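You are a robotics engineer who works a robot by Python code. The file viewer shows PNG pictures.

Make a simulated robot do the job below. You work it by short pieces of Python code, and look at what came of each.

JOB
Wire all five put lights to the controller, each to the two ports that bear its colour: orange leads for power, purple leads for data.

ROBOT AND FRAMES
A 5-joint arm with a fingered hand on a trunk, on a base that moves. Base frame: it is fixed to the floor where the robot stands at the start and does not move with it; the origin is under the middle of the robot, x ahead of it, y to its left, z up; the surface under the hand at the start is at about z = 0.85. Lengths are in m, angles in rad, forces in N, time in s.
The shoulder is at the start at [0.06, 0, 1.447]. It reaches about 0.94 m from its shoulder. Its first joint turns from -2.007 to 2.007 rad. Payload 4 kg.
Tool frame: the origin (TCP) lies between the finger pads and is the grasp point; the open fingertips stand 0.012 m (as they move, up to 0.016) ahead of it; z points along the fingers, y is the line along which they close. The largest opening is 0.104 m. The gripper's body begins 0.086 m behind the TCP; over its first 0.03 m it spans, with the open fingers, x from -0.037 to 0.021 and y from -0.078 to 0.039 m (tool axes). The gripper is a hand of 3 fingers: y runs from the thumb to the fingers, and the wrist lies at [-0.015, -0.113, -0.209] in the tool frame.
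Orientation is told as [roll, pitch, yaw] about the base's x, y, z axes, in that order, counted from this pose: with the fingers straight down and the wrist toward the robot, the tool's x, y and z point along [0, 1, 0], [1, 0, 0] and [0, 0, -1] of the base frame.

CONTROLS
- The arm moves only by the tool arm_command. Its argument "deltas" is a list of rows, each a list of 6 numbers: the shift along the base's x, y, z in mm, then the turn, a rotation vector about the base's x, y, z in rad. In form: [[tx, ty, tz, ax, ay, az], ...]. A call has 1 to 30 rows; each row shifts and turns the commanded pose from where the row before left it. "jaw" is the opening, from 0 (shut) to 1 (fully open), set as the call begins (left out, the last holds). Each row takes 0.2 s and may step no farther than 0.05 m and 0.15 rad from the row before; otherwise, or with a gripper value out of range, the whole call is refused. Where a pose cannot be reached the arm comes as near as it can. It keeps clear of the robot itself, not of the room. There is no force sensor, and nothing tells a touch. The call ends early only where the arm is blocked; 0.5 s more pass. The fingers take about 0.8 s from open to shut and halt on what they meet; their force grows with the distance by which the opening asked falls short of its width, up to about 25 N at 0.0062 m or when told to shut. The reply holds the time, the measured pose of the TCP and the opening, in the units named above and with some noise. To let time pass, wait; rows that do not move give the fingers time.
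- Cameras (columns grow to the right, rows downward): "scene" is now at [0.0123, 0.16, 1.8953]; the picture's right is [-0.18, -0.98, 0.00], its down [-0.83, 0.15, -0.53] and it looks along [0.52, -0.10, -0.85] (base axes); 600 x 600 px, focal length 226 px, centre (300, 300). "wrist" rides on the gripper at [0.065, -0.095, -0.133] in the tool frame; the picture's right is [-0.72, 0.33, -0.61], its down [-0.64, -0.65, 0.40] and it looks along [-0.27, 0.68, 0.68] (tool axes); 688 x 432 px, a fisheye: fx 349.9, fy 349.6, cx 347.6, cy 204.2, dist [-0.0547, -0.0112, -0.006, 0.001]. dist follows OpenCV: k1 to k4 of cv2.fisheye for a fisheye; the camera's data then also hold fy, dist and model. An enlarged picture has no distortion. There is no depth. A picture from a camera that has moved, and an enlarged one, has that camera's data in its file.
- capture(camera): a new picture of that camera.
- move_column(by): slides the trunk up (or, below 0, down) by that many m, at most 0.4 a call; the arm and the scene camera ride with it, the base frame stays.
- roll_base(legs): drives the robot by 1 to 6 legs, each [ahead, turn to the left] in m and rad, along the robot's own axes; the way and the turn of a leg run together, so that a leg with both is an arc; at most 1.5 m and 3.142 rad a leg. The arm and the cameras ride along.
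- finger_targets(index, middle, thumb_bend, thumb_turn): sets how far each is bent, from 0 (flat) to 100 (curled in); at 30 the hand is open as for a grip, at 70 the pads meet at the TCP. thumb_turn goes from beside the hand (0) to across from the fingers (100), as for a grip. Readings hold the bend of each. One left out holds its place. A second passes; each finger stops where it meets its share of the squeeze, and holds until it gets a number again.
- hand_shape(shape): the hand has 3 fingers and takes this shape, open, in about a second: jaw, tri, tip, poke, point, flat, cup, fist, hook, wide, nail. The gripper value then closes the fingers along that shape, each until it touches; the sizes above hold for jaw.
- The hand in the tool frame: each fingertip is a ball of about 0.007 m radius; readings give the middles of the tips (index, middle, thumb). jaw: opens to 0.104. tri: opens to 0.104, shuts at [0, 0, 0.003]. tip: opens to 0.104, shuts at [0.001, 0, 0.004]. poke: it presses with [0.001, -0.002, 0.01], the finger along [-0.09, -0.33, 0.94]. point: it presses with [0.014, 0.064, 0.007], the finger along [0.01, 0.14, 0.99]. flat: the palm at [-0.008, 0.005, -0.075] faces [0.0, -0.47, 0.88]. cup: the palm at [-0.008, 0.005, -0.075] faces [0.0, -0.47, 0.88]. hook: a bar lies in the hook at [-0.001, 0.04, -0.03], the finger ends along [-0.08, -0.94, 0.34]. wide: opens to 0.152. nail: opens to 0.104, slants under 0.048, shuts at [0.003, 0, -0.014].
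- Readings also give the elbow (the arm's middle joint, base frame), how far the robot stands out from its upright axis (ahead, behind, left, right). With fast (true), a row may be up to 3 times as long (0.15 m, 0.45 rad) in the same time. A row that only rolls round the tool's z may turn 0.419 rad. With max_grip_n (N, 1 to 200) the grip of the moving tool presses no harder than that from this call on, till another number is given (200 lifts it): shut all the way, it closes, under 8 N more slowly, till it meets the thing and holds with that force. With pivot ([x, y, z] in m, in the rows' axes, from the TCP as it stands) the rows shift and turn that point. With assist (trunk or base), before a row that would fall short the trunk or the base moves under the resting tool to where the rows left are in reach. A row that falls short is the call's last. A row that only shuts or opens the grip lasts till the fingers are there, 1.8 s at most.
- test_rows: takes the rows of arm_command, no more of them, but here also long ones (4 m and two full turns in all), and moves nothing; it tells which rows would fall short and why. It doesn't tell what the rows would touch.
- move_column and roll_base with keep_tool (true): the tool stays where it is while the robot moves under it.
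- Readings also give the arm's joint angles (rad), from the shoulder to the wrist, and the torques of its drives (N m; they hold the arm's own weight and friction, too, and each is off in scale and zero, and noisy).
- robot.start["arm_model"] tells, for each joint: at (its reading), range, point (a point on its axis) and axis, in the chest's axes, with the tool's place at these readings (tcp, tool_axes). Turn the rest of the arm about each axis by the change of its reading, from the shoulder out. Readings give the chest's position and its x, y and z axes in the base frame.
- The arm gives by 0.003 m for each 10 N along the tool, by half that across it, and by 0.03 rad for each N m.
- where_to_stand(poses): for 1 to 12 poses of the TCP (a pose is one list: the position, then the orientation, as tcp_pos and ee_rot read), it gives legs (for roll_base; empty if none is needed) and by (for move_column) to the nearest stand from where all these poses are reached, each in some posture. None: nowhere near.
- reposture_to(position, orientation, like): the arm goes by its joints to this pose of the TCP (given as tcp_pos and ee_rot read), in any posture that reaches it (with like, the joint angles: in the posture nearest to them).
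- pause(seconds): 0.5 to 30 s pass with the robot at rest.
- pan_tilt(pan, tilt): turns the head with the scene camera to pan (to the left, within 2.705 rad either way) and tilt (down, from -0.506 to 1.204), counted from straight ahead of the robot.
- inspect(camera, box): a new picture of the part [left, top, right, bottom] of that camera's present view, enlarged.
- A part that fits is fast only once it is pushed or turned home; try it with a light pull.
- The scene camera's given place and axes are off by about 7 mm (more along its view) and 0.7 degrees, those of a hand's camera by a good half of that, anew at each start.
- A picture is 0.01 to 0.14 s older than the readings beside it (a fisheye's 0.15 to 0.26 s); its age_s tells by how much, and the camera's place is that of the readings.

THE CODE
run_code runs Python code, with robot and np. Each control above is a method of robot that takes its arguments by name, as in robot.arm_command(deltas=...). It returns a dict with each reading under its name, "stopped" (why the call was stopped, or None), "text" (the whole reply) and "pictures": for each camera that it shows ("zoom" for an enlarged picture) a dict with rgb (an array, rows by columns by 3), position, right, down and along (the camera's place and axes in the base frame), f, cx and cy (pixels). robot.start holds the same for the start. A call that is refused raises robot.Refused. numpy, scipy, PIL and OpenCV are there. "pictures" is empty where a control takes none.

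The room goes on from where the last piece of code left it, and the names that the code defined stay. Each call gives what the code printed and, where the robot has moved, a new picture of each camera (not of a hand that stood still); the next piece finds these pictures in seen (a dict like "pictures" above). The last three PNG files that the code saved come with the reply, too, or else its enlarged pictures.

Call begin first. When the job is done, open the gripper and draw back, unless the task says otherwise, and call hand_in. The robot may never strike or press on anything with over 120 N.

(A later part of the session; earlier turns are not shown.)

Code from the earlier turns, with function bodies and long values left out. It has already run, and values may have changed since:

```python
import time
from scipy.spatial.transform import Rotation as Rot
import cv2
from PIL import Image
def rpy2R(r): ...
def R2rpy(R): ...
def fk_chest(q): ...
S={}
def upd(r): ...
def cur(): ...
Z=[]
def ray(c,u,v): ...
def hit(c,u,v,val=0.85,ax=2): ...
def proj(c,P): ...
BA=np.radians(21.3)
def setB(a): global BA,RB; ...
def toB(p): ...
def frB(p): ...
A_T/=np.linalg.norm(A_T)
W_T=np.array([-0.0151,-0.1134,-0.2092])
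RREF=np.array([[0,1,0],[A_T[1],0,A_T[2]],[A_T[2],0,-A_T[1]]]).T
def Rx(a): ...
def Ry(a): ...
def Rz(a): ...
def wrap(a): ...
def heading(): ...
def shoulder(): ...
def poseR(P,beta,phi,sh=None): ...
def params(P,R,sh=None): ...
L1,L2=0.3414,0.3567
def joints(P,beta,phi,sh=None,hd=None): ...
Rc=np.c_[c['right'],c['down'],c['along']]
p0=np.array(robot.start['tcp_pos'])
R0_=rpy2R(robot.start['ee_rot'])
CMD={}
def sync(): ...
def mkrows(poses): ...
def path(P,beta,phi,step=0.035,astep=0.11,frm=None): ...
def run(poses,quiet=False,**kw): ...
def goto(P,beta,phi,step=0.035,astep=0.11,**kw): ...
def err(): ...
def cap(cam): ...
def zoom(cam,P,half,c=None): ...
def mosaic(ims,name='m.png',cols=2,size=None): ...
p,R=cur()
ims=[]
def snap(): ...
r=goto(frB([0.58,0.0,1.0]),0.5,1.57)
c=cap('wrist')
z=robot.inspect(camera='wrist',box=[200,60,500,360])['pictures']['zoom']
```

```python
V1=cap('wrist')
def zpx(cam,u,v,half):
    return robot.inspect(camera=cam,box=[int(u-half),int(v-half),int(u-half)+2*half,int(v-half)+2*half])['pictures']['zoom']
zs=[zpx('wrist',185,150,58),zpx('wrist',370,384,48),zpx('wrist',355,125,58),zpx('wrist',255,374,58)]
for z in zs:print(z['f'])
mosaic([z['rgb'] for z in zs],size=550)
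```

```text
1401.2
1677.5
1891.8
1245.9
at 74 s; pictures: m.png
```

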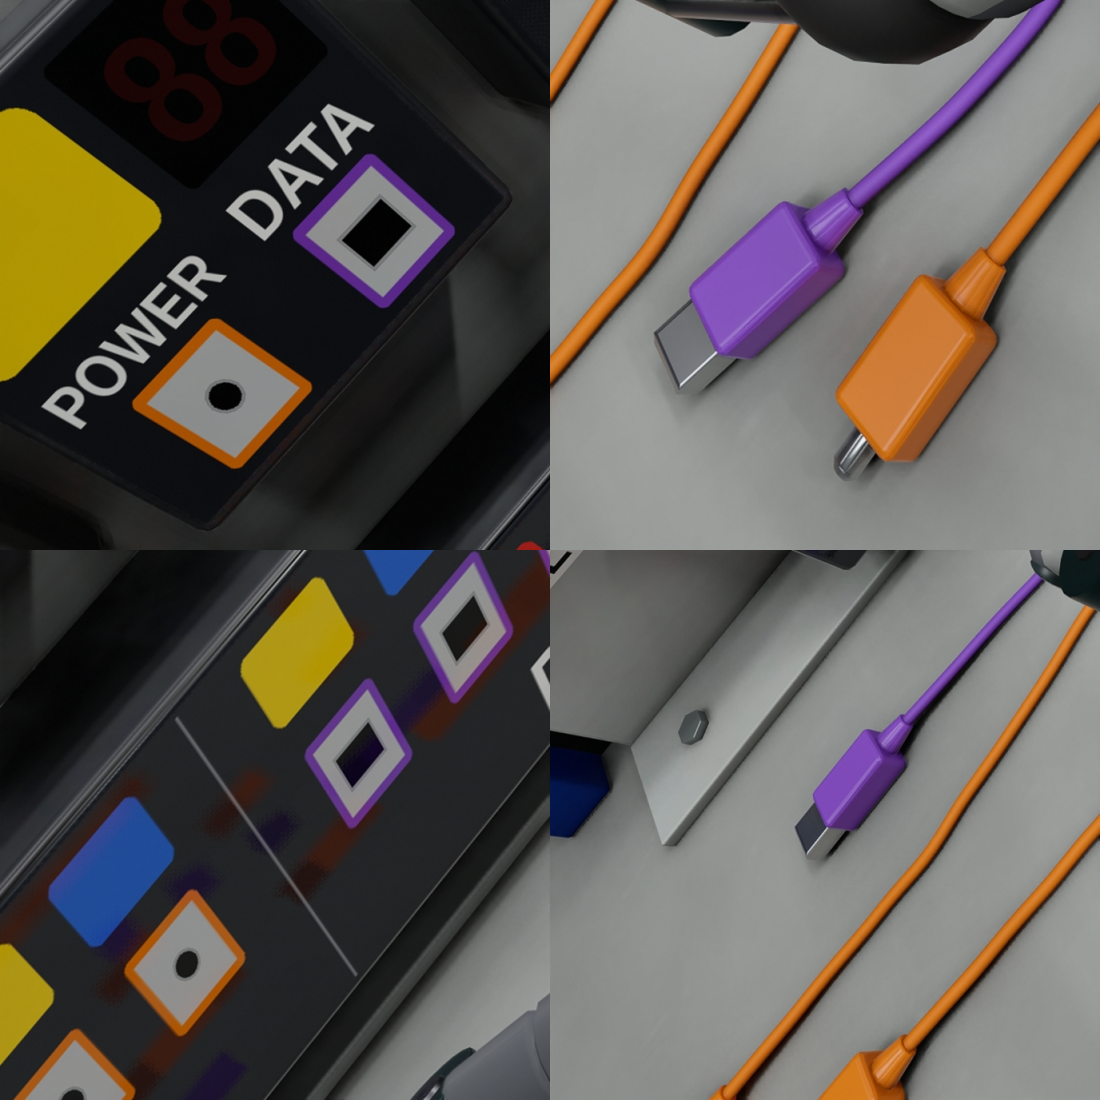

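```python
def tri(obs):
    A=np.zeros((3,3));b=np.zeros(3);rs=[]
    for c,(u,v) in obs:
        o,d=ray(c,u,v);M=np.eye(3)-np.outer(d,d);A+=M;b+=M@o;rs.append((o,M))
    P=np.linalg.solve(A,b);return P,[round(float(np.linalg.norm(M@(P-o))*1000),2) for o,M in rs]
T={'LPred':((89,294),Z[0],(157,324)),'LDred':((111,253),Z[0],(236,290)),'LPyel':((162,176),Z[0],(365,229)),'LDyel':((200,129),Z[0],(438,196)),'LPgrn':((267,57),Z[0],(558,140)),'CPgrn':((230,281),Z[0],(342,368)),'CPblu':((335,151),Z[0],(568,259)),'CDyel':((373,105),Z[1],(179,464))}
for k,(a,c,b) in T.items():
    P,e=tri([(V1,a),(c,b)]);print(k,toB(P),e)
r=goto(frB([0.58,-0.12,0.98]),0.5,0.8);print(err(),S['joint angles']);V2=cap('wrist')
```

```text
LPred [0.7488 0.183  1.0402] [10.29, 10.29]
LDred [0.7458 0.1312 1.0414] [11.76, 11.76]
LPyel [0.7388 0.0454 1.0463] [11.18, 11.18]
LDyel [ 0.7325 -0.0033  1.0496] [10.84, 10.84]
LPgrn [ 0.7243 -0.0824  1.0553] [8.23, 8.23]
CPgrn [0.7501 0.0935 0.9114] [11.76, 11.76]
CPblu [ 0.7091 -0.069   0.9532] [9.4, 9.4]
CDyel [ 0.7057 -0.1284  0.9586] [6.18, 6.18]
(array([-1.5032,  1.5706,  1.6   ]), array([0.0004, 0.0013, 0.    ])) [-0.122, 1.412, 0.0, 1.861, 0.0, -1.203, 0.801]
at 75 s; pictures: scene, wrist
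```

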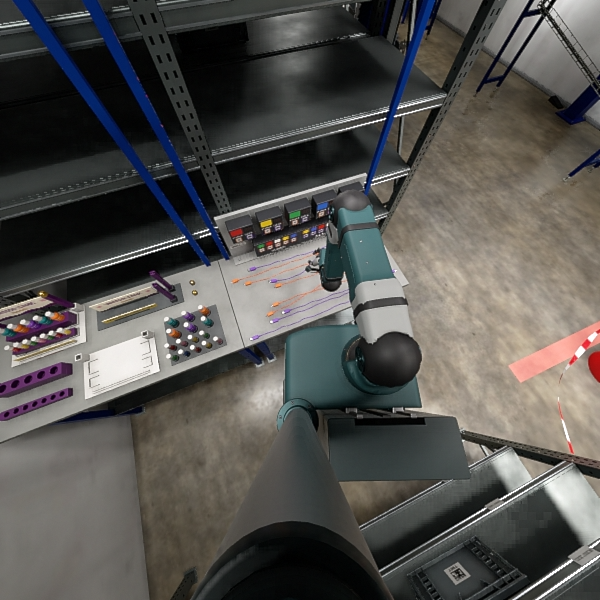

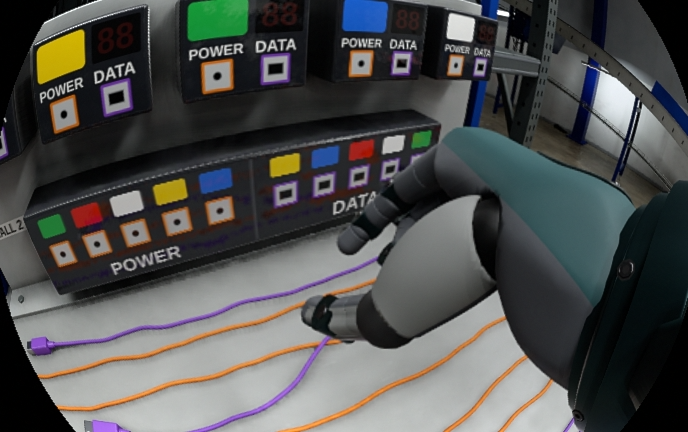

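```python
T={'LPyel':((162,176),(64,114)),'LDyel':((200,129),(117,98)),'LPgrn':((267,57),(217,76)),'CPgrn':((230,281),(62,254)),'CPred':((256,249),(98,244)),'CPblu':((335,151),(220,211)),'CDyel':((373,105),(286,194)),'CDred':((417,57),(360,176)),'plug':((253,377),(41,346))}
for k,(a,b) in T.items():
    P,e=tri([(V1,a),(V2,b)]);print(k,toB(P),e)
for k,b in dict(LPblu=(361,63),LDblu=(401,65),LPwht=(455,66),LDwht=(481,67),LDgrn=(274,71)).items():print(k,toB(hit(V2,*b,1.04)))
```

```text
LPyel [0.7594 0.0372 1.0436] [0.18, 0.18]
LDyel [ 0.7596 -0.0153  1.043 ] [0.17, 0.17]
LPgrn [ 0.7565 -0.1025  1.0446] [0.48, 0.48]
CPgrn [0.7582 0.0853 0.9142] [0.19, 0.19]
CPred [0.7637 0.0405 0.9094] [0.44, 0.44]
CPblu [ 0.7583 -0.0945  0.9138] [0.14, 0.14]
CDyel [ 0.7634 -0.1676  0.9114] [0.0, 0.0]
CDred [ 0.7462 -0.2472  0.9232] [0.25, 0.25]
plug [0.7187 0.1714 0.8327] [0.64, 0.64]
LPblu [ 0.7867 -0.2631  1.04  ]
LDblu [ 0.7749 -0.3096  1.04  ]
LPwht [ 0.7824 -0.4115  1.04  ]
LDwht [ 0.7908 -0.4824  1.04  ]
LDgrn [ 0.7714 -0.1588  1.04  ]
at 75 s; pictures: none, as the robot has not moved
```

```python
PORT={}
for i,n in enumerate(['red','yel','grn','blu','wht']):
    PORT['LP'+n]=frB([0.76,0.177-0.14*i,1.044]);PORT['LD'+n]=frB([0.76,0.177-0.0525-0.14*i,1.044])
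for i,n in enumerate(['grn','red','wht','yel','blu']):PORT['CP'+n]=frB([0.76,0.0853-0.045*i,0.913])
for i,n in enumerate(['yel','blu','red','wht','grn']):PORT['CD'+n]=frB([0.76,-0.1676-0.045*i,0.913])
def rect(c,P0,ex,ey,half,res):
    n=int(round(2*half/res));g=(np.arange(n)-(n-1)/2)*res
    P=P0+g[None,:,None]*ex+g[:,None,None]*ey
    uv=proj(c,P.reshape(-1,3)).reshape(n,n,2).astype(np.float32)-PIXOFF
    return cv2.remap(c['rgb'],uv[...,0],uv[...,1],cv2.INTER_LINEAR)
PIXOFF=0.5
def zoomP(cam,P,rad,c=None,minhalf=None):
    c=cap(cam) if c is None else c
    d=np.linalg.norm(P-c['position']);u,v=proj(c,P)[0];H,W=c['rgb'].shape[:2]
    if not(8<u<W-8 and 8<v<H-8) or (P-c['position'])@c['along']<0.3*d:return None
    half=int(max(minhalf or (40 if cam=='wrist' else 25),c['f']*rad/d*1.1))
    return zoom(cam,P,min(half,H//2),c)
from scipy import ndimage as ndi
def detport(z,P0,half=0.03,res=0.00015,dbg=None):
    ex=frB([0,-1,0]);ey=np.array([0,0,-1.])
    im=rect(z,P0,ex,ey,half,res);n=im.shape[0]
    f=cv2.GaussianBlur(im,(0,0),1).astype(float);mn=f.min(2);mx=f.max(2)
    best=None
    for th in (70,45,100):
        m=(mn>th)&(mx-mn<0.3*mx);m=ndi.binary_opening(m,iterations=2)
        lab,k=ndi.label(m)
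        for j in range(1,k+1):
            a=lab==j
            if a.sum()*res**2<1.2e-4:continue
            F=ndi.binary_fill_holes(a);ar=F.sum()*res**2*1e6;h=F&~a
            ys,xs=np.nonzero(F);w_=np.ptp(xs)*res;h_=np.ptp(ys)*res
            if h.sum()*res**2<8e-6 or not(250<ar<700) or ar*1e-6/(w_*h_)<0.86 or not(0.8<w_/h_<1.25):continue
            if xs.min()==0 or ys.min()==0 or xs.max()==n-1 or ys.max()==n-1:continue
            l2,k2=ndi.label(h);h=l2==1+np.argmax(ndi.sum(h,l2,range(1,k2+1)))
            hy,hx=np.nonzero(h);cx,cy=xs.mean(),ys.mean();dist=np.hypot(cx-n/2,cy-n/2)
            if np.hypot(hx.mean()-cx,hy.mean()-cy)*res>0.001: continue
            if best is None or dist<best[0]:best=(dist,cx,cy,w_,h_,np.ptp(hx)*res,np.ptp(hy)*res,hx.mean(),hy.mean())
        if best:break
    if dbg is not None:dbg.append(im)
    if best is None:return None
    _,cx,cy,w_,h_,hw,hh,hx,hy=best
    P=P0+(cx-(n-1)/2)*res*ex+(cy-(n-1)/2)*res*ey
    return dict(P=P,uv=proj(z,P)[0],size=np.array([w_,h_,hw,hh])*1000,hole=np.array([hx-cx,hy-cy])*res*1000)
VIEWS=[]
def meta(c):return {k:v for k,v in c.items() if k!='rgb'}
def survey(cam='wrist',keys=None,verbose=True):
    c=cap(cam);obs={};t=time.time()
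    for k,P in PORT.items():
        if keys and k not in keys:continue
        z=zoomP(cam,P,0.035,c)
        if z is None:continue
        d=detport(z,P)
        if d and (d['size'][2]>8)==(k[1]=='D'):
            o,dr=ray(z,*d['uv']);Rc=np.c_[z['right'],z['down'],z['along']]
            obs[k]=Rc.T@dr
            if verbose:print(k,toB(d['P']-P)*1000,d['size'],d['hole'])
    V=dict(cam=cam,pos=np.array(c['position']),R=np.c_[c['right'],c['down'],c['along']],obs=obs,tcp=cur(),q=S['joint angles'],chest=S['chest position'],cmd=(CMD['p'].copy(),CMD['R'].copy()))
    VIEWS.append(V);print(cam,len(obs),'ports',round(time.time()-t,1),'s')
    Image.fromarray(np.zeros((8,8,3),np.uint8)).save('x.png')
    return V
V=survey()
```

```text
LPyel [ 0.      0.4394 -0.6963] [22.05 22.05  6.75  6.6 ] [-0.2719  0.0118]
LDyel [ 0.      0.7084 -0.4415] [22.35 22.35 13.65  9.45] [-0.055  0.051]
LPgrn [-0.     -0.9054 -0.0442] [22.05 22.2   7.05  6.9 ] [-0.0513  0.0315]
LDgrn [-0.     -0.7659  0.149 ] [22.35 22.5  13.65  9.45] [0.133  0.0013]
LPblu [-0.     -2.4898  0.5182] [22.2 22.2  6.9  6.9] [0.1082 0.0011]
LDblu [-0.     -2.3779  0.7318] [22.5  22.5  13.65  9.45] [0.2892 0.0826]
LPwht [-0.     -4.1504  1.1272] [22.05 22.2   7.05  6.9 ] [0.3264 0.0125]
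LDwht [-0.     -4.3157  1.2286] [22.5  22.5  13.8   9.45] [0.4889 0.0288]
CPgrn [ 0.     -0.2411 -0.9745] [22.2  22.2   7.05  6.75] [-0.4061  0.077 ]
CPred [-0.     -0.1182 -0.8139] [22.2  22.35  6.9   6.9 ] [-0.1823  0.0219]
CPwht [ 0.     -0.2928 -0.5911] [21.9  22.35  6.9   6.75] [-0.2603  0.1242]
CPyel [-0.     -0.3655 -0.5011] [22.35 22.35  7.05  6.75] [-0.1908  0.0846]
CPblu [-0.     -0.4777 -0.3318] [22.35 22.35  7.05  6.9 ] [-0.1476  0.0875]
CDyel [ 0.      1.0857 -0.041 ] [22.65 22.65 13.5   9.45] [-0.0419  0.1041]
CDblu [0.     1.038  0.1067] [22.65 22.65 13.5   9.45] [0.0705 0.1182]
CDred [-0.      0.8304  0.2647] [22.35 22.65 13.65  9.45] [0.027  0.0574]
CDwht [0.     1.081  0.8234] [22.8  22.8  13.65  9.45] [0.5633 0.5126]
wrist 17 ports 26.8 s
at 75 s; pictures: x.png
```

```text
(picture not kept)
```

```python
def campos(P,beta,phi):
    R,_=poseR(P,beta,phi);return toB(P+R@np.array([0.065,-0.095,-0.133]))
plan=[([0.62,-0.28,1.0],0.5,1.57),([0.62,-0.3,1.06],0.45,0.0),([0.6,-0.1,1.1],0.45,-0.9),([0.62,0.05,1.1],0.3,-1.5),([0.64,0.12,1.02],0.55,0.3),([0.62,0.1,0.98],0.5,1.3),([0.62,-0.1,0.98],0.35,2.4),([0.68,-0.15,0.95],0.6,1.5)]
for P,b,f in plan:
    print(P,joints(frB(P),b,f),campos(frB(P),b,f))
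    r=goto(frB(P),b,f)
    if r['bad']:break
    upd(robot.pause(seconds=0.5));print(err())
    survey(verbose=False)
```

```text
[0.62, -0.28, 1.0] [ 0.1136  1.45    0.      1.6167  0.     -0.9959  1.57  ] [ 0.5188 -0.2313  1.1354]
(array([1.0084, 1.9228, 2.3   ]), array([ 0.0041, -0.0015,  0.0003]))
wrist 10 ports 12.6 s
[0.62, -0.3, 1.06] [ 0.1095  1.197   0.      1.7585  0.     -0.9348  0.    ] [ 0.5213 -0.1751  1.1348]
(array([-1.2096,  1.6433,  4.    ]), array([ 0.004 ,  0.0058, -0.    ]))
wrist 11 ports 16.5 s
[0.6, -0.1, 1.1] [-0.2635  1.0372  0.      2.0949  0.     -1.1113 -0.9   ] [ 0.4376 -0.0384  1.1276]
(array([0.7576, 1.227 , 3.1   ]), array([ 0.0014, -0.0011,  0.0015]))
wrist 17 ports 23.1 s
[0.62, 0.05, 1.1] [-0.5595  1.1769  0.      2.0131  0.     -1.3192 -1.5   ] [0.4463 0.0259 1.0866]
(array([0.9826, 1.6559, 2.    ]), array([ 0.0043, -0.003 , -0.0004]))
wrist 15 ports 26.3 s
[0.64, 0.12, 1.02] [-0.5694  1.2586  0.      1.7598  0.     -0.8976  0.3   ] [0.5034 0.1547 1.1252]
(array([-0.11  ,  1.3483,  1.9   ]), array([-0.0005,  0.0036,  0.0037]))
wrist 6 ports 27.2 s
[0.62, 0.1, 0.98] [-0.5192  1.4687  0.      1.7067  0.     -1.1047  1.3   ] [0.5064 0.0966 1.1143]
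(array([1.7051, 2.7861, 0.9   ]), array([-0.0003,  0.0054,  0.0025]))
wrist 13 ports 18.2 s
[0.62, -0.1, 0.98] [-0.2126  1.6479  0.      1.5984  0.     -1.3255  2.4   ] [ 0.4742 -0.128   1.0744]
(array([1.3563, 2.8557, 2.5   ]), array([-0.0004, -0.0006,  0.004 ]))
wrist 14 ports 20.4 s
[0.68, -0.15, 0.95] [-0.1129  1.55    0.      1.4284  0.     -0.8076  1.5   ] [ 0.5853 -0.1245  1.096 ]
(array([0.2158, 2.8598, 2.1   ]), array([-0.0003,  0.0054,  0.0056]))
wrist 12 ports 16.9 s
at 101 s; pictures: scene, wrist, x.png
```

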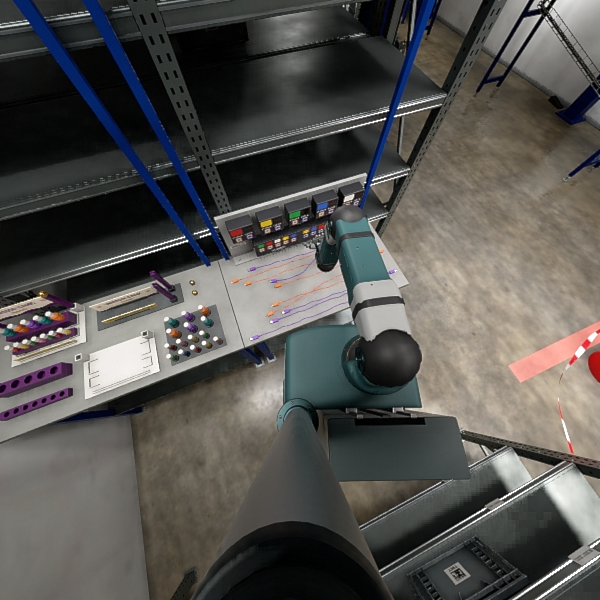

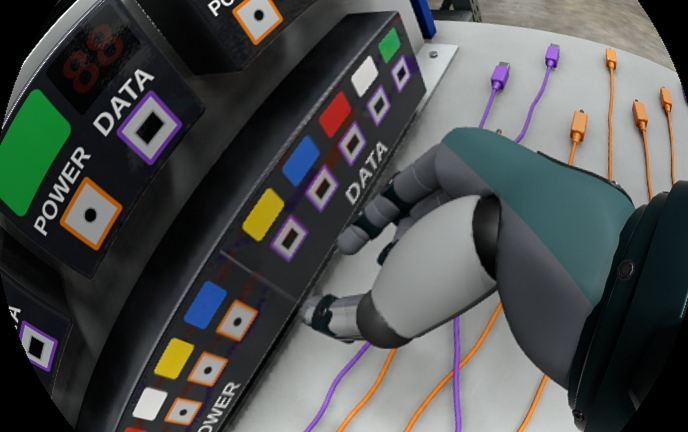

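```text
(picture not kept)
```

```python
from scipy.optimize import least_squares
KEYS=list(PORT)
WV=[V for V in VIEWS if V['cam']=='wrist']
for V in WV:
    p,R=V['tcp'];print(R.T@(V['pos']-p)*1000, Rot.from_matrix((R.T@V['R'])@(WV[0]['tcp'][1].T@WV[0]['R']).T).as_rotvec()*1000, (fk_chest(V['q'])[:3,3]+V['chest']-p)*1000)
def ba(WV,sp=0.0005,sr=0.001,so=0.0002):
    def unpack(x):return x[:6],x[6:66].reshape(20,3),x[66:].reshape(-1,6)
    def f(x):
        h,P,dv=unpack(x);res=[]
        for V,d in zip(WV,dv):
            R=Rot.from_rotvec(d[3:]).as_matrix()@V['R']@Rot.from_rotvec(h[3:]).as_matrix();o=V['pos']+V['R']@h[:3]+d[:3]
            for k,dr in V['obs'].items():
                v=R.T@(P[KEYS.index(k)]-o);v/=np.linalg.norm(v);res+=list((v-dr)/so)
        res+=list(dv[:,:3].ravel()/sp)+list(dv[:,3:].ravel()/sr)+list(h[:3]/0.005)+list(h[3:]/0.01)
        return np.array(res)
    x0=np.r_[np.zeros(6),np.array([PORT[k] for k in KEYS]).ravel(),np.zeros(6*len(WV))]
    s=least_squares(f,x0,x_scale=0.001,loss='soft_l1',f_scale=2)
    h,P,dv=unpack(s.x);n=sum(len(V['obs']) for V in WV)*3
    cov=np.linalg.inv(s.jac.T@s.jac)
    print('rms mrad',np.sqrt(np.mean(s.fun[:n]**2)*1.5)*so*1000,'h',h*1000,'+-',np.sqrt(np.diag(cov)[:6])*1000)
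    return h,P,dv
h,P,dv=ba(WV)
print(dv*1000)
for k,p in zip(KEYS,P):print(k,toB(p))
```

```text
[  63.7656  -92.9106 -132.0608] [ 0. -0.  0.] [ 1.5339 -0.3289  0.6614]
[  63.6172  -94.3661 -134.2484] [-2.8111  0.4476  0.7338] [-1.3255 -1.9619  0.3252]
[  65.4559  -95.4443 -129.5242] [-2.9283  0.897   3.1029] [ 1.3055 -0.2175 -1.0148]
[  66.4923  -94.9462 -133.1079] [0.6814 0.8907 2.8359] [ 0.3615 -0.3544 -0.7556]
[  66.4682  -94.3523 -132.1681] [-2.7608  0.8868  2.2457] [-0.8311 -0.5372 -0.7753]
[  65.3886  -93.7017 -132.4774] [ 0.8127 -1.1994  2.8896] [0.5992 0.5102 0.7153]
[  64.5573  -94.8647 -133.7538] [-0.9069  0.4904  2.0905] [-1.5805 -0.988   0.2042]
[  63.3874  -94.2295 -133.7037] [-0.4512 -0.4896  0.8937] [ 0.2676 -1.194  -0.1239]
[  64.966   -93.4845 -133.5299] [-1.9173 -0.8027  2.654 ] [ 1.5099 -0.28    0.4542]
rms mrad 0.10811103756517439 h [-0.9023 -1.3009 -1.2247 -1.4542  0.8394 -0.3943] +- [0.536  0.3149 1.239  0.6063 0.5029 1.1746]
[[-0.9184  1.7568  0.6799  5.394  -0.9414 -1.4368]
 [ 0.1239 -0.3709 -0.09    0.642   0.8611 -0.4414]
 [-0.5954 -0.0281  0.6897 -1.6609 -0.4333  0.5701]
 [ 1.5347  0.1382 -0.3058 -0.8157 -0.3672  0.4584]
 [-0.5088 -0.2117  0.6969 -0.9813 -1.1455 -0.7175]
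 [-0.3118  0.0022 -0.3184  0.4131  1.4349  0.4258]
 [ 0.1295 -0.7612 -0.1274  1.1821 -0.1989 -0.3905]
 [ 0.6315 -0.6229 -0.1302 -0.7394  0.5337  0.1452]
 [ 0.333   1.0061 -1.1726 -0.0901  0.1144  0.539 ]]
LPred [0.7475 0.1709 1.0492]
LDred [0.7472 0.1211 1.0492]
LPyel [0.747  0.0361 1.0491]
LDyel [ 0.7468 -0.0137  1.0492]
LPgrn [ 0.7466 -0.0987  1.0491]
LDgrn [ 0.7464 -0.1485  1.0491]
LPblu [ 0.7461 -0.2335  1.049 ]
LDblu [ 0.7462 -0.2834  1.049 ]
LPwht [ 0.746  -0.3685  1.049 ]
LDwht [ 0.7456 -0.4182  1.049 ]
CPgrn [0.7472 0.0821 0.9242]
CPred [0.747  0.0392 0.9242]
CPwht [ 0.7468 -0.0038  0.9243]
CPyel [ 0.7466 -0.0467  0.9243]
CPblu [ 0.7466 -0.0897  0.9243]
CDyel [ 0.7464 -0.1576  0.9242]
CDblu [ 0.7464 -0.2005  0.9242]
CDred [ 0.7462 -0.2435  0.9241]
CDwht [ 0.7461 -0.2864  0.9241]
CDgrn [ 0.746  -0.3294  0.9241]
at 101 s; pictures: none, as the robot has not moved
```

```python
PL={}
for i,n in enumerate(['red','yel','grn','blu','wht']):
    PL['LP'+n]=np.array([0,0.295-0.135*i,0.125]);PL['LD'+n]=np.array([0,0.245-0.135*i,0.125])
for i,n in enumerate(['grn','red','wht','yel','blu']):PL['CP'+n]=np.array([0,0.206-0.043*i,0])
for i,n in enumerate(['yel','blu','red','wht','grn']):PL['CD'+n]=np.array([0,-0.034-0.043*i,0])
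def ba2(WV,sp=0.0007,sr=0.0013,so=0.00015):
    def f(x):
        h=x[:6];O=x[6:9];Rp=Rz(x[9]);dv=x[10:].reshape(-1,6);res=[]
        for V,d in zip(WV,dv):
            R=Rot.from_rotvec(d[3:]).as_matrix()@V['R']@Rot.from_rotvec(h[3:]).as_matrix();o=V['pos']+V['R']@h[:3]+d[:3]
            for k,dr in V['obs'].items():
                v=R.T@(O+Rp@PL[k]-o);v/=np.linalg.norm(v);res+=list((v-dr)/so)
        res+=list(dv[:,:3].ravel()/sp)+list(dv[:,3:].ravel()/sr)+list(h[:3]/0.004)+list(h[3:]/0.007)
        return np.array(res)
    x0=np.r_[np.zeros(6),frB([0.7465,-0.1236,0.924]),BA,np.zeros(6*len(WV))]
    s=least_squares(f,x0,x_scale=0.001,loss='soft_l1',f_scale=2);x=s.x
    n=sum(len(V['obs']) for V in WV)*3;cov=np.linalg.inv(s.jac.T@s.jac)
    print('rms mrad',np.sqrt(np.mean(s.fun[:n]**2)*1.5)*so*1000,'h',x[:6]*1000,'+-',np.sqrt(np.diag(cov)[:10])*1000,'O',x[6:9],np.degrees(x[9]))
    return x
x=ba2(WV);dv=x[10:].reshape(-1,6);print(dv*1000)
HE=x[:6].copy();O=x[6:9].copy();setB(x[9]);OB=toB(O);print(OB)
for k in PL:PORT[k]=O+RB@PL[k]
# true camera pose relative to the tool reading
for V,d in zip(WV,dv):
    R=Rot.from_rotvec(d[3:]).as_matrix()@V['R']@Rot.from_rotvec(HE[3:]).as_matrix();o=V['pos']+V['R']@HE[:3]+d[:3]
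    V['Rt'],V['ot']=R,o
    p,Rt=V['tcp'];pc,Rcm=V['cmd'];F=fk_chest(V['q']);pf=F[:3,3]+V['chest'];Rf=F[:3,:3]
    ref=WV[1]['tcp'][1].T@WV[1]['R']
    print('rd',Rt.T@(o-p)*1000,Rot.from_matrix(Rt.T@R@ref.T).as_rotvec()*1000,' fk',Rf.T@(o-pf)*1000,Rot.from_matrix(Rf.T@R@ref.T).as_rotvec()*1000)
```

```text
rms mrad 0.1860348456651271 h [-1.2381 -1.3613 -0.6693 -1.1079  1.0806 -0.4711] +- [0.4589 0.2963 0.9872 0.5018 0.5518 0.5721 0.91   0.4044 0.5486 0.5847] O [0.7414 0.1562 0.9239] 21.120169403354467
[[-1.0362  1.6525  0.5868  5.8042 -1.5749 -1.2601]
 [ 0.2824 -0.348   0.1182  0.7961  1.1417 -0.3871]
 [-0.4943 -0.1674  0.9493 -1.3819 -0.3206  0.7547]
 [ 1.3981  0.1077 -0.2256 -0.7382 -1.0185  0.1212]
 [-0.7093 -0.087   0.4582 -0.8085 -2.4023 -1.5763]
 [-0.4483 -0.1757 -0.3318  0.7723  0.6972  0.91  ]
 [ 0.0047 -0.7324 -0.3349  1.4558 -1.1266 -0.4962]
 [ 0.6043 -0.6938 -0.1992 -0.593   0.2282  0.4531]
 [ 0.5763  1.0902 -0.996  -0.1966  0.4775  0.3533]]
[ 0.7478 -0.1214  0.9239]
rd [  67.0204  -94.4422 -132.3995] [2.5968 3.6439 2.8068]  fk [  66.8423  -95.923  -132.3094] [2.9006 1.5367 3.9986]
rd [  65.8177  -93.9575 -134.5052] [ 0.2048 -1.9012  2.1493]  fk [  66.0632  -94.6817 -132.5362] [ 1.9384 -1.508   2.8153]
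rd [  67.1785  -95.4096 -130.8325] [-0.3563 -1.788   1.8903]  fk [  67.425   -95.6484 -132.5929] [ 3.2294 -3.0337  1.9619]
rd [  67.9617  -94.0797 -132.3101] [ 3.4782 -2.1545  2.6428]  fk [  67.77    -94.0495 -133.0471] [ 2.8149 -3.1077  1.0988]
rd [  68.1843  -94.5221 -133.2096] [ 2.2336 -3.203   2.2361]  fk [  67.3446  -93.7351 -132.7901] [ 3.8784 -3.9707  3.1345]
rd [  67.2657  -94.2364 -132.5799] [ 4.4048 -1.8322  2.5409]  fk [  66.7456  -95.2509 -132.2357] [ 4.9669 -2.7215  0.0529]
rd [  65.8787  -94.5396 -134.4175] [1.5907 0.4607 1.8617]  fk [  66.6837  -93.6344 -132.8988] [-0.1155 -0.3426  1.6736]
rd [  65.9008  -93.4572 -133.9072] [ 2.496  -3.051   0.6886]  fk [  65.2253  -94.1634 -133.3555] [ 2.0665 -3.026   2.2987]
rd [  66.5628  -93.6023 -132.234 ] [ 1.3714 -3.209   2.7577]  fk [  65.5027  -94.5011 -132.681 ] [ 1.7072 -3.4241  3.6294]
at 101 s; pictures: none, as the robot has not moved
```

```python
t=time.time()
for i in range(6):
    r=upd(robot.pause(seconds=0.5));c=cap('wrist');print(r['tcp_pos'],r['ee_rot'],c['position'],c['along'],r['joint angles'],r['joint torques'],r['fingertips'][0])
print(time.time()-t)
HE_R=Rot.from_rotvec(HE[3:]).as_matrix()
def camR(c):return np.c_[c['right'],c['down'],c['along']]
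def setpose(c,o,R):
    c=dict(c);c['position']=np.array(o);c['right'],c['down'],c['along']=R[:,0].copy(),R[:,1].copy(),R[:,2].copy();return c
def corr(c):
    R=camR(c);return setpose(c,c['position']+R@HE[:3],R@HE_R)
def pnp(obs,o0,R0_,sp=0.0012,sr=0.002,so=0.0002):
    def f(d):
        R=Rot.from_rotvec(d[3:]).as_matrix()@R0_;o=o0+d[:3];res=[]
        for k,dr in obs.items():
            v=R.T@(PORT[k]-o);v/=np.linalg.norm(v);res+=list((v-dr)/so)
        return np.r_[res,d[:3]/sp,d[3:]/sr]
    s=least_squares(f,np.zeros(6),x_scale=0.001,loss='soft_l1',f_scale=2);d=s.x
    return o0+d[:3],Rot.from_rotvec(d[3:]).as_matrix()@R0_,d,np.abs(s.fun[:-6]).max()*so*1000 if obs else 0
def locate(cam='wrist',keys=None,half=150,nmax=2,sp=None,sr=None,c=None):
    """few wide zooms, many ports each"""
    c=cap(cam) if c is None else c
    cc=corr(c) if cam=='wrist' else corrS(c)
    H,W=c['rgb'].shape[:2];uv={k:proj(cc,P)[0] for k,P in PORT.items() if (keys is None or k in keys) and (P-cc['position'])@cc['along']>0.5*np.linalg.norm(P-cc['position'])}
    uv={k:v for k,v in uv.items() if 15<v[0]<W-15 and 15<v[1]<H-15 and not(cam=='wrist' and handmask(*v))}
    obs={}
    for it in range(nmax):
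        if not uv:break
        best=max(((sum(abs(v[0]-u0)<half-22 and abs(v[1]-v0)<half-22 for v in uv.values()),-np.hypot(u0-W/2,v0-H/2),u0,v0) for u0 in range(half,W-half+1,10) for v0 in range(half,H-half+1,10)))
        if best[0]==0:break
        u0,v0=best[2:];z=zpx(cam,u0,v0,half);z=setpose(z,cc['position'],camR(cc))
        for k in list(uv):
            if abs(uv[k][0]-u0)<half-22 and abs(uv[k][1]-v0)<half-22:
                uv.pop(k);d=detport(z,PORT[k],half=0.022)
                if d and (d['size'][2]>8)==(k[1]=='D') and abs(d['size'][0]-d['size'][1])<0.8 and 20<d['size'][0]<23.5: obs[k]=camR(z).T@ray(z,*d['uv'])[1]
    o,R,d,e=pnp(obs,cc['position'],camR(cc),sp or (0.0012 if cam=='wrist' else 0.004),sr or (0.002 if cam=='wrist' else 0.004))
    return setpose(c,o,R),dict(n=len(obs),d=d*1000,e=e,obs=obs)
HM=np.zeros((432,688),np.uint8);cv2.fillPoly(HM,[np.array([(688,180),(630,190),(560,150),(460,122),(400,170),(335,235),(300,300),(310,335),(400,355),(500,310),(560,400),(570,432),(688,432)])],1)
def handmask(u,v):return HM[int(v),int(u)]>0
P0=CMD['p'].copy()
for d in ([0,0,0],[0,.001,0],[0,.002,0],[0,.001,0],[0,0,0],[0,0,.001],[0,0,.002],[0,0,0],[.001,0,0],[.002,0,0],[0,0,0]):
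    goto(P0+frB(d),0.6,1.5);upd(robot.pause(seconds=0.5));t=time.time();c,i=locate(half=130)
    tcp=c['position']+camR(c)@(WV[1]['R'].T@WV[1]['tcp'][1])@np.array([-0.0667,0.0943,0.1329])
    print(d,toB(tcp-P0)*1000,toB(cur()[0]-P0)*1000,i['n'],round(i['e'],2),round(time.time()-t,1))
Image.fromarray(np.zeros((8,8,3),np.uint8)).save('x.png')
```

```text
[0.6872, 0.11, 0.9522] [1.032, 0.299, -0.868] [0.5911 0.0977 1.0984] [ 0.6509 -0.0821 -0.7547] [-0.117, 1.541, 0.0, 1.433, 0.0, -0.799, 1.497] [-0.44, -20.19, 0.65, -2.82, -0.09, -1.02, -0.02] [-0.0007, 0.0235, 0.0043]
[0.6872, 0.11, 0.9522] [1.032, 0.299, -0.868] [0.5911 0.0977 1.0984] [ 0.651  -0.0821 -0.7547] [-0.117, 1.541, 0.0, 1.433, 0.0, -0.799, 1.497] [-0.98, -19.96, 0.3, -2.04, -0.07, -1.0, -0.03] [-0.0007, 0.0235, 0.0043]
[0.6872, 0.11, 0.9522] [1.032, 0.299, -0.868] [0.5911 0.0977 1.0984] [ 0.651  -0.0821 -0.7547] [-0.117, 1.541, 0.0, 1.433, 0.0, -0.799, 1.497] [-0.43, -19.88, 0.15, -2.52, -0.11, -1.02, -0.08] [-0.0007, 0.0235, 0.0043]
[0.6872, 0.11, 0.9522] [1.032, 0.299, -0.868] [0.5912 0.0977 1.0984] [ 0.651  -0.0821 -0.7547] [-0.117, 1.541, 0.0, 1.433, 0.0, -0.799, 1.497] [-0.75, -20.12, -0.08, -2.4, -0.09, -1.05, -0.03] [-0.0007, 0.0235, 0.0043]
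[0.6872, 0.11, 0.9522] [1.032, 0.299, -0.868] [0.5911 0.0977 1.0984] [ 0.651  -0.0821 -0.7547] [-0.117, 1.541, 0.0, 1.433, 0.0, -0.799, 1.497] [-0.81, -19.87, 0.13, -2.32, -0.13, -1.07, -0.01] [-0.0007, 0.0235, 0.0043]
[0.6872, 0.1101, 0.9522] [1.032, 0.299, -0.868] [0.5911 0.0977 1.0984] [ 0.651  -0.082  -0.7547] [-0.117, 1.541, 0.0, 1.433, 0.0, -0.799, 1.497] [-0.52, -20.34, 0.25, -1.98, -0.13, -1.01, 0.02] [-0.0007, 0.0235, 0.0043]
10.864056587219238
[0, 0, 0] [0.1954 2.895  1.1038] [0.2069 2.8605 2.2   ] 8 0.52 4.2
[0, 0.001, 0] [0.1854 2.8966 1.0974] [0.2069 2.8605 2.2   ] 8 0.57 3.9
[0, 0.002, 0] [0.207  4.7172 0.7922] [0.4611 4.9063 1.3   ] 8 0.27 4.1
[0, 0.001, 0] [-0.0809  3.8377  1.5323] [1.6866 3.3609 1.8   ] 8 0.32 4.0
[0, 0, 0] [-0.3576  2.9811  1.3931] [0.6797 2.1418 0.9   ] 8 0.41 4.0
[0, 0, 0.001] [-0.3066  3.0766  2.364 ] [0.4591 3.5134 2.1   ] 8 0.38 4.1
[0, 0, 0.002] [-0.2102  3.1686  3.2456] [0.3426 2.3792 3.8   ] 8 0.38 4.0
[0, 0, 0] [-0.493   2.3718  0.9724] [0.5716 1.862  1.4   ] 8 0.27 5.4
[0.001, 0, 0] [0.9213 3.0213 0.9859] [1.7374 3.7701 1.6   ] 8 0.46 5.8
[0.002, 0, 0] [2.0013 2.7393 0.8761] [2.9565 2.7632 1.7   ] 8 0.45 4.1
[0, 0, 0] [-0.0411  3.0902  1.3022] [1.4556 2.4853 2.8   ] 8 0.33 4.1
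at 115 s; pictures: scene, wrist, x.png
```

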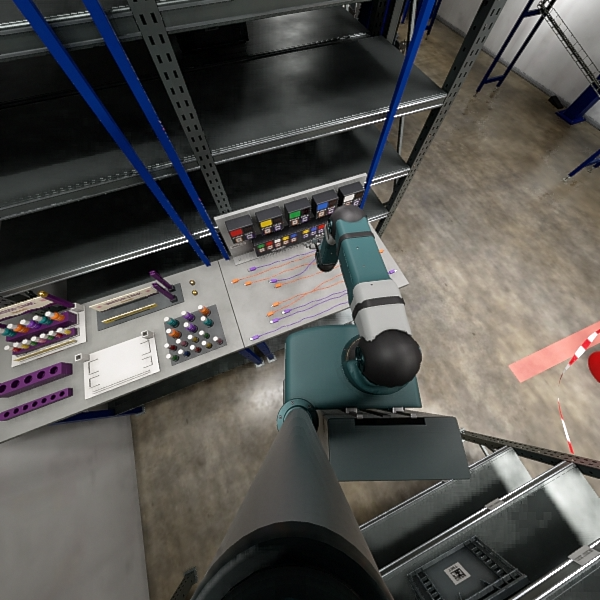

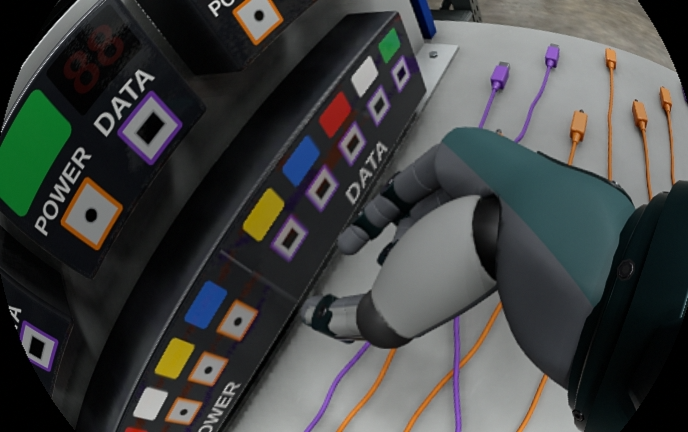

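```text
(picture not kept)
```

```python
CMD['p']=CMD['p']+frB([0.0004,0.0022,0.0018]);CMD['R']=Rot.from_rotvec(frB([0.0015,0.001,0.0015])).as_matrix()@CMD['R']
def blank():Image.fromarray(np.zeros((8,8,3),np.uint8)).save('x.png')
PV=[]
tgt=frB([0.585,0.095,0.86])
for P,b,f in [([0.58,0.02,0.92],0.55,1.3),([0.56,0.05,0.92],0.55,0.1),([0.56,0.06,0.93],0.5,2.3)]:
    r=goto(frB(P),b,f);upd(robot.pause(seconds=0.5))
    c,i=locate(half=130,nmax=3);print(err(),i['n'],i['d'],i['e'],toB(c['position']),proj(c,tgt))
    z=zoomP('wrist',tgt,0.04,c);z=setpose(z,c['position'],camR(c));PV.append(z)
for k,z in enumerate(PV):Image.fromarray(z['rgb']).save(f'v{k}.png')
```

```text
(array([1.4198, 1.5472, 2.2   ]), array([0.0011, 0.0021, 0.0025])) 11 [-0.1047 -0.5809  0.507  -1.0381  1.5579 -1.7967] 0.4508757312532974 [0.476  0.0333 1.0618] [[275.6002 377.7687]]
(array([-0.8085,  1.1448,  0.2   ]), array([-0.0013, -0.0017,  0.0017])) 4 [ 0.3557 -0.3333 -0.2675 -2.212  -0.6544 -1.2433] 0.25708166476483274 [0.42   0.1026 1.0139] [[235.6688 261.8037]]
(array([-0.5655,  0.3774,  0.5   ]), array([-0.0019, -0.0016,  0.0001])) 10 [-0.7187  0.3326  0.2701 -0.6308 -1.5262 -0.2118] 0.4233132021597835 [ 0.4457 -0.0034  1.049 ] [[381.9617 287.8285]]
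at 126 s; pictures: scene, wrist, v0.png, v1.png, v2.png
```

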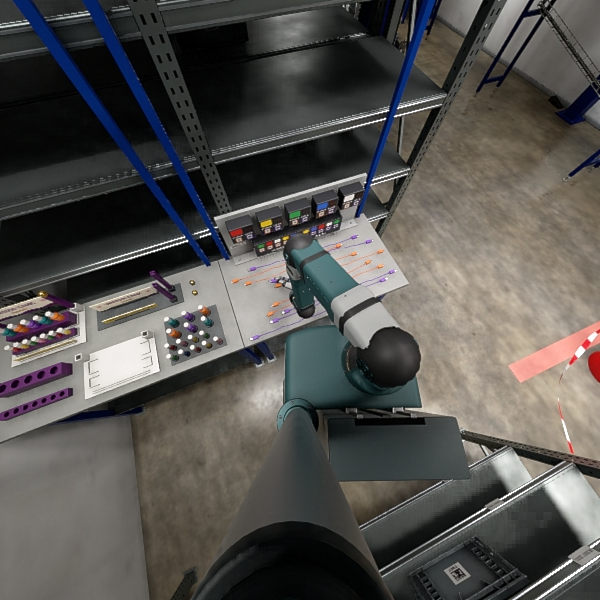

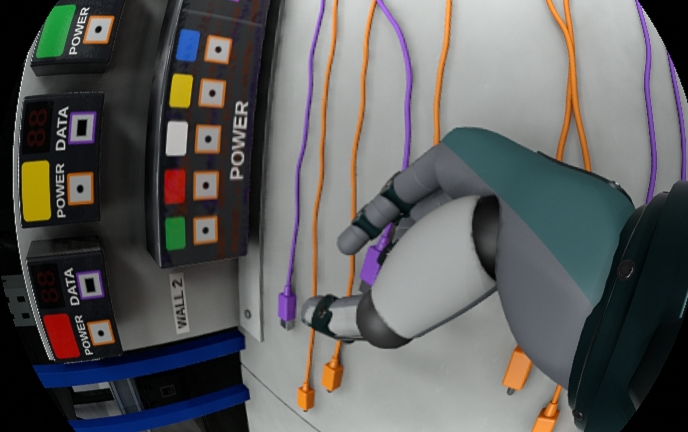

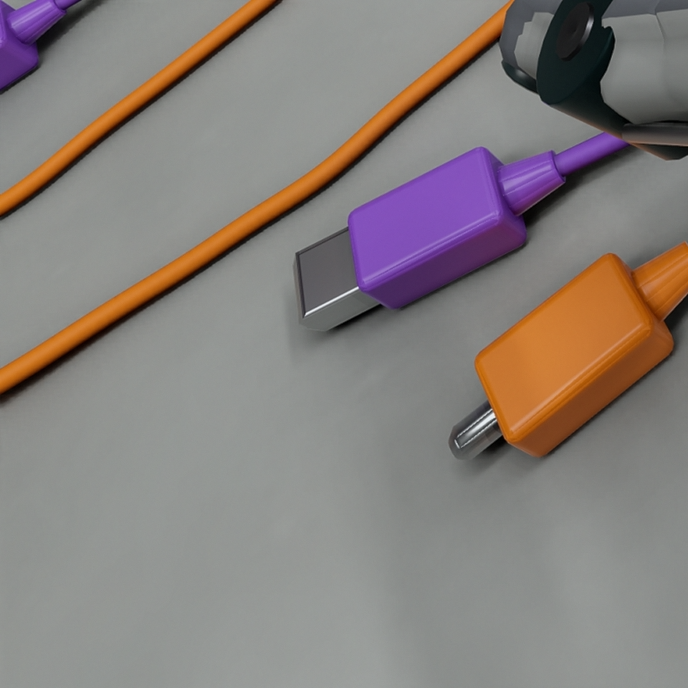

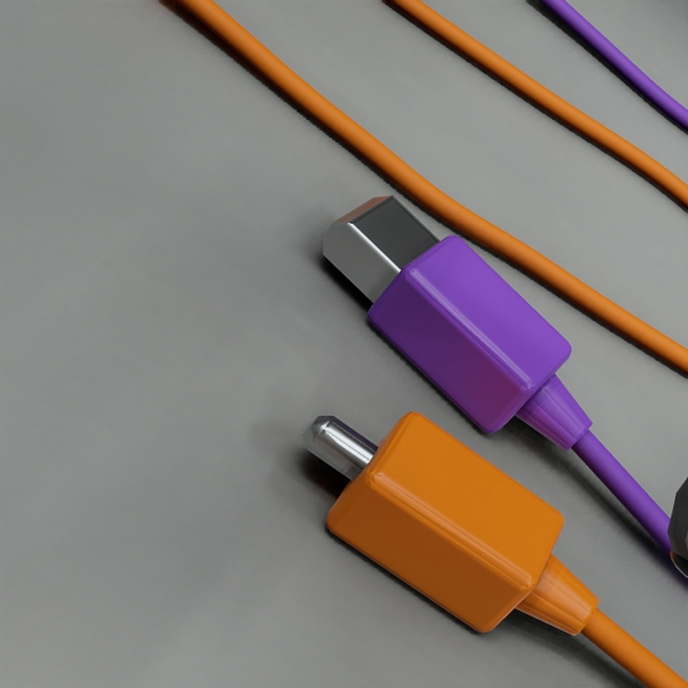

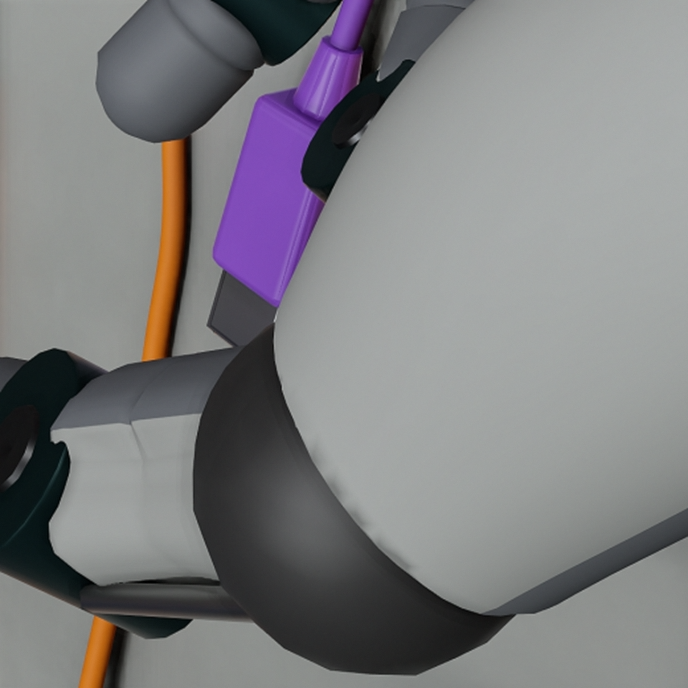

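```python
from scipy.spatial import ConvexHull
def chroma(im,col):
    f=im.astype(np.float32);r,g,b=f[...,0],f[...,1],f[...,2];s=r+g+b+30
    if col=='P': return np.minimum((r-b),2.2*(r-g))/s     # orange (power)
    return np.minimum((b-g),1.8*(r-g))/s                  # purple (data)
TH={'P':0.22,'D':0.12}
def contour(z,col,step=3):
    ch=cv2.GaussianBlur(chroma(z['rgb'],col),(0,0),0.8)
    m=(ch>TH[col]).astype(np.uint8);m=ndi.binary_fill_holes(m).astype(np.uint8) if False else m
    cs,_=cv2.findContours(m,cv2.RETR_EXTERNAL,cv2.CHAIN_APPROX_NONE)
    cs=[c[::step,0] for c in cs if len(c)>30]
    if not cs:return np.zeros((0,2)),m
    pts=np.concatenate(cs).astype(float)
    gy,gx=np.gradient(ch);ii=pts[:,1].astype(int);jj=pts[:,0].astype(int)
    g=np.c_[gx[ii,jj],gy[ii,jj]];n2=(g**2).sum(1)+1e-9
    pts=pts-g*np.clip((ch[ii,jj]-TH[col])/n2,-1/np.sqrt(n2),1.2/np.sqrt(n2))[:,None]
    H,W=m.shape;ok=(pts[:,0]>2)&(pts[:,1]>2)&(pts[:,0]<W-3)&(pts[:,1]<H-3)
    return pts[ok]+PIXOFF,m
def sdpoly(V,p):
    V=V[ConvexHull(V).vertices];E=np.roll(V,-1,0)-V;D=p[:,None]-V[None]
    t=np.clip((D*E).sum(2)/(E**2).sum(1),0,1);d=np.linalg.norm(D-t[...,None]*E,axis=2).min(1)
    ins=((E[None,:,0]*D[...,1]-E[None,:,1]*D[...,0])>=0).all(1)
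    return np.where(ins,-d,d)
SG=np.array([[a,b,c] for a in(-1,1) for b in(-1,1) for c in(-1,1)],float)
ANG=np.linspace(0,2*np.pi,16,endpoint=False)
def ring(x,r):return np.c_[np.full(16,x),r*np.cos(ANG),r*np.sin(ANG)]
# dims: Lb,w,h,rr,boot length,r0,r1
DIM={'P':np.array([26,15,15,1.5,10,4.3,3.0])/1000,'D':np.array([26,15,13,1.5,10,4.3,3.0])/1000}
def parts(d):
    body=SG*(d[:3]/2-d[3])+[-d[0]/2,0,0]
    boot=np.r_[ring(-d[0],d[5]),ring(-d[0]-d[4],d[6])]
    return body,boot
def sil(z,p,R,d,pts):
    body,boot=parts(d);dep=(p-R[:,0]*d[0]/2-z['position'])@z['along'];k=z['f']/dep
    a=sdpoly(proj(z,body@R.T+p),pts)/k-d[3];b=sdpoly(proj(z,boot@R.T+p),pts)/k
    return np.minimum(a,b)*1000
TIP={'P':np.r_[ring(0,.00275),ring(.009,.00275),ring(.011,.0015)],'D':np.array([[x,sy*w,sz*h] for x,w,h in[(0,.006,.004),(.0105,.006,.004),(.012,.0047,.0027)] for sy in(-1,1) for sz in(-1,1)])}
def draw(z,p,R,col,im=None,d=None):
    im=z['rgb'].copy() if im is None else im;d=DIM[col] if d is None else d
    body,boot=parts(d);sp=np.array([[np.cos(a)*np.cos(b),np.sin(a)*np.cos(b),np.sin(b)] for a in ANG for b in(-1.2,-.6,0,.6,1.2)])*d[3]
    for pts,cl in(((body[:,None]+sp[None]).reshape(-1,3),(0,255,0)),(boot,(0,255,255)),(TIP[col],(255,0,0))):
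        uv=proj(z,pts@R.T+p)-PIXOFF;uv=uv[ConvexHull(uv).vertices]
        cv2.polylines(im,[np.round(uv*16).astype(np.int32)],True,cl,1,cv2.LINE_AA,4)
    return im
init={'D':(((352,270),(428,255)),((520,198),(545,392))),'P':(((505,415),(372,462)),((650,290),(535,578)))}
FIT={}
for col in 'DP':
    a=tri([(PV[0],init[col][0][0]),(PV[1],init[col][0][1])])[0];b=tri([(PV[0],init[col][1][0]),(PV[1],init[col][1][1])])[0]
    yaw=np.arctan2(*(a-b)[1::-1]);x=np.r_[a,0,0,yaw,DIM[col],np.zeros(3)]
    C=[contour(z,col)[0] for z in PV[:2]]
    def res(x,sel):
        R=Rot.from_euler('xyz',x[3:6]).as_matrix()
        return np.concatenate([sil(z,x[:3]+k*x[13:16],R,x[6:13],s) for k,(z,s) in enumerate(zip(PV,sel))]+[x[13:16]/0.0003])
    for th,fs in((3,1),(1.5,.3),(.6,.1),(.4,.1)):
        R=Rot.from_euler('xyz',x[3:6]).as_matrix()
        sel=[c[np.abs(sil(z,x[:3]+k*x[13:16],R,x[6:13],c))<th] for k,(z,c) in enumerate(zip(PV,C))]
        s=least_squares(res,x,args=(sel,),loss='cauchy',f_scale=fs,x_scale=np.r_[[.001]*3,[.03]*3,[.001]*10]);x=s.x
    print(col,toB(x[:3]),np.degrees(x[3:6]),x[6:]*1000,np.median(np.abs(s.fun)));FIT[col]=x
ims=[]
for k,z in enumerate(PV[:2]):
    im=z['rgb'].copy()
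    for col,x in FIT.items():draw(z,x[:3]+k*x[13:16],Rot.from_euler('xyz',x[3:6]).as_matrix(),col,im,x[6:13])
    ims.append(cv2.resize(im[120+k*50:520+k*130,280:],None,fx=1.7,fy=1.7,interpolation=cv2.INTER_CUBIC))
mosaic(ims)
```

```text
D [0.5988 0.0959 0.8555] [ 0.7013  0.1573 98.6786] [28.0365 14.9721 14.2713  2.0047 11.3471  4.3422  2.6613  0.0007 -0.0988 -0.0116] 0.02948138942338854
P [0.5627 0.0851 0.8553] [ -0.6549   0.3012 110.0727] [28.1367 15.5593 14.2281  2.2139 10.15    4.3941  2.8352 -0.0033 -0.0206 -0.0102] 0.03615742952852363
at 126 s; pictures: m.png
```

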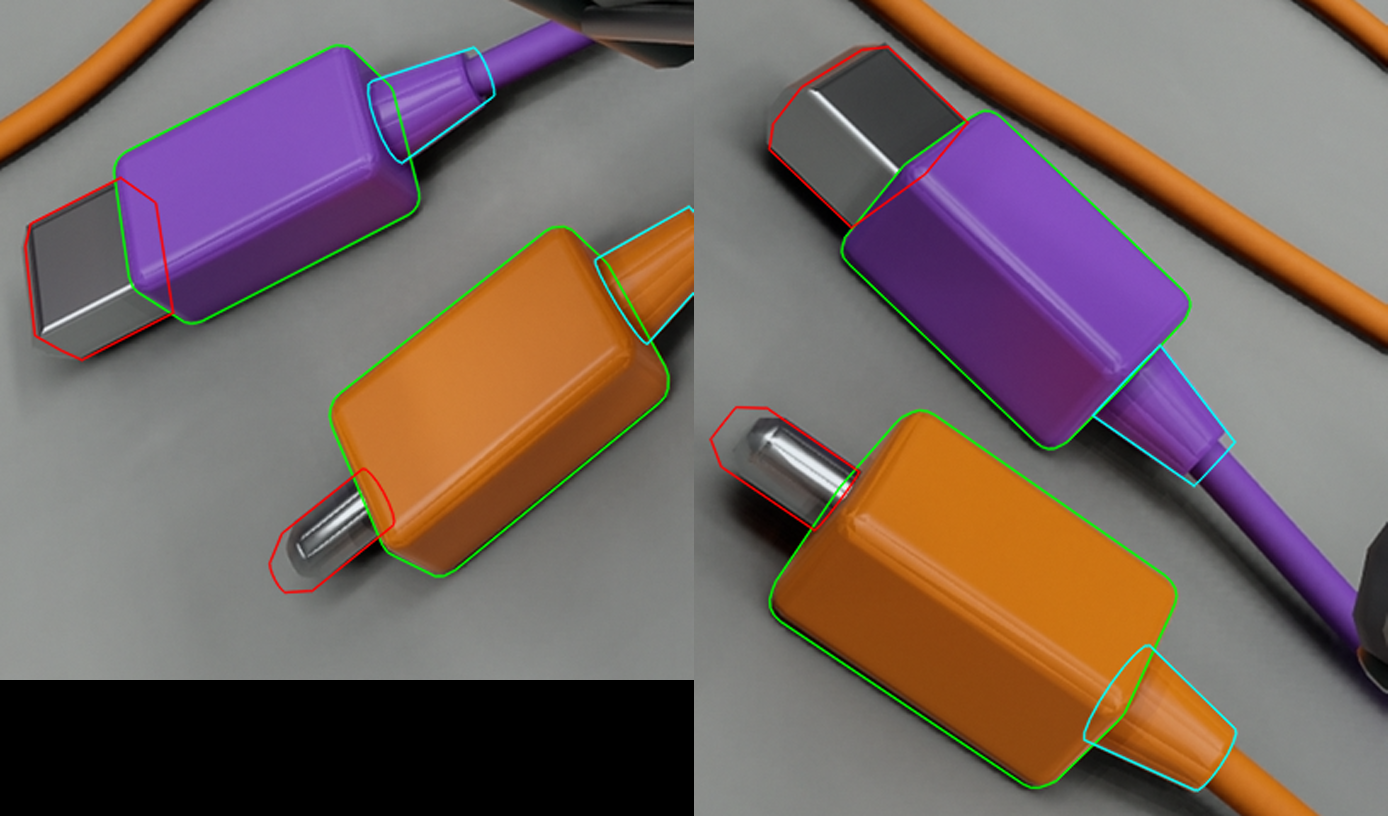

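```python
DIM['D']=np.array([28.05,15.0,14.2,2.0,10,4.35,2.85])/1000;DIM['P']=np.array([28.1,15.4,14.2,2.1,10,4.4,2.85])/1000
TIP['P']=np.r_[ring(0,.00275),ring(.008,.00275),ring(.0095,.0014)]
TIP['D']=np.array([[x,sy*w,sz*h] for x,w,h in[(0,.006,.004),(.0105,.006,.004),(.012,.0045,.0025)] for sy in(-1,1) for sz in(-1,1)])
ZT=0.8484
goto(frB([0.5,-0.1,1.05]),0.6,1.0);goto(frB([0.35,-0.45,1.1]),0.7,0.5)
upd(robot.pan_tilt(pan=0.1,tilt=0.95));upd(robot.pause(seconds=0.5))
SE=np.zeros(6)
def corrS(c):
    R=camR(c);return setpose(c,c['position']+R@SE[:3],R@Rot.from_rotvec(SE[3:]).as_matrix())
c=cap('scene');print(proj(c,[PORT['LPred'],PORT['LDwht'],PORT['CPgrn'],PORT['CDgrn']]))
z=zoom('scene',O+[0,0,0.05],70,c);print(proj(z,[PORT['LPred'],PORT['LDwht'],PORT['CPgrn'],PORT['CDgrn']]));ZS=z
```

```text
[[259.884  294.5783]
 [374.259  269.9697]
 [280.2443 305.3348]
 [353.4222 288.8124]]
[[ 51.0048 315.3684]
 [541.0967 209.9215]
 [138.2477 361.4595]
 [451.8117 290.6615]]
at 134 s; pictures: scene, wrist, 341_zoom.png
```

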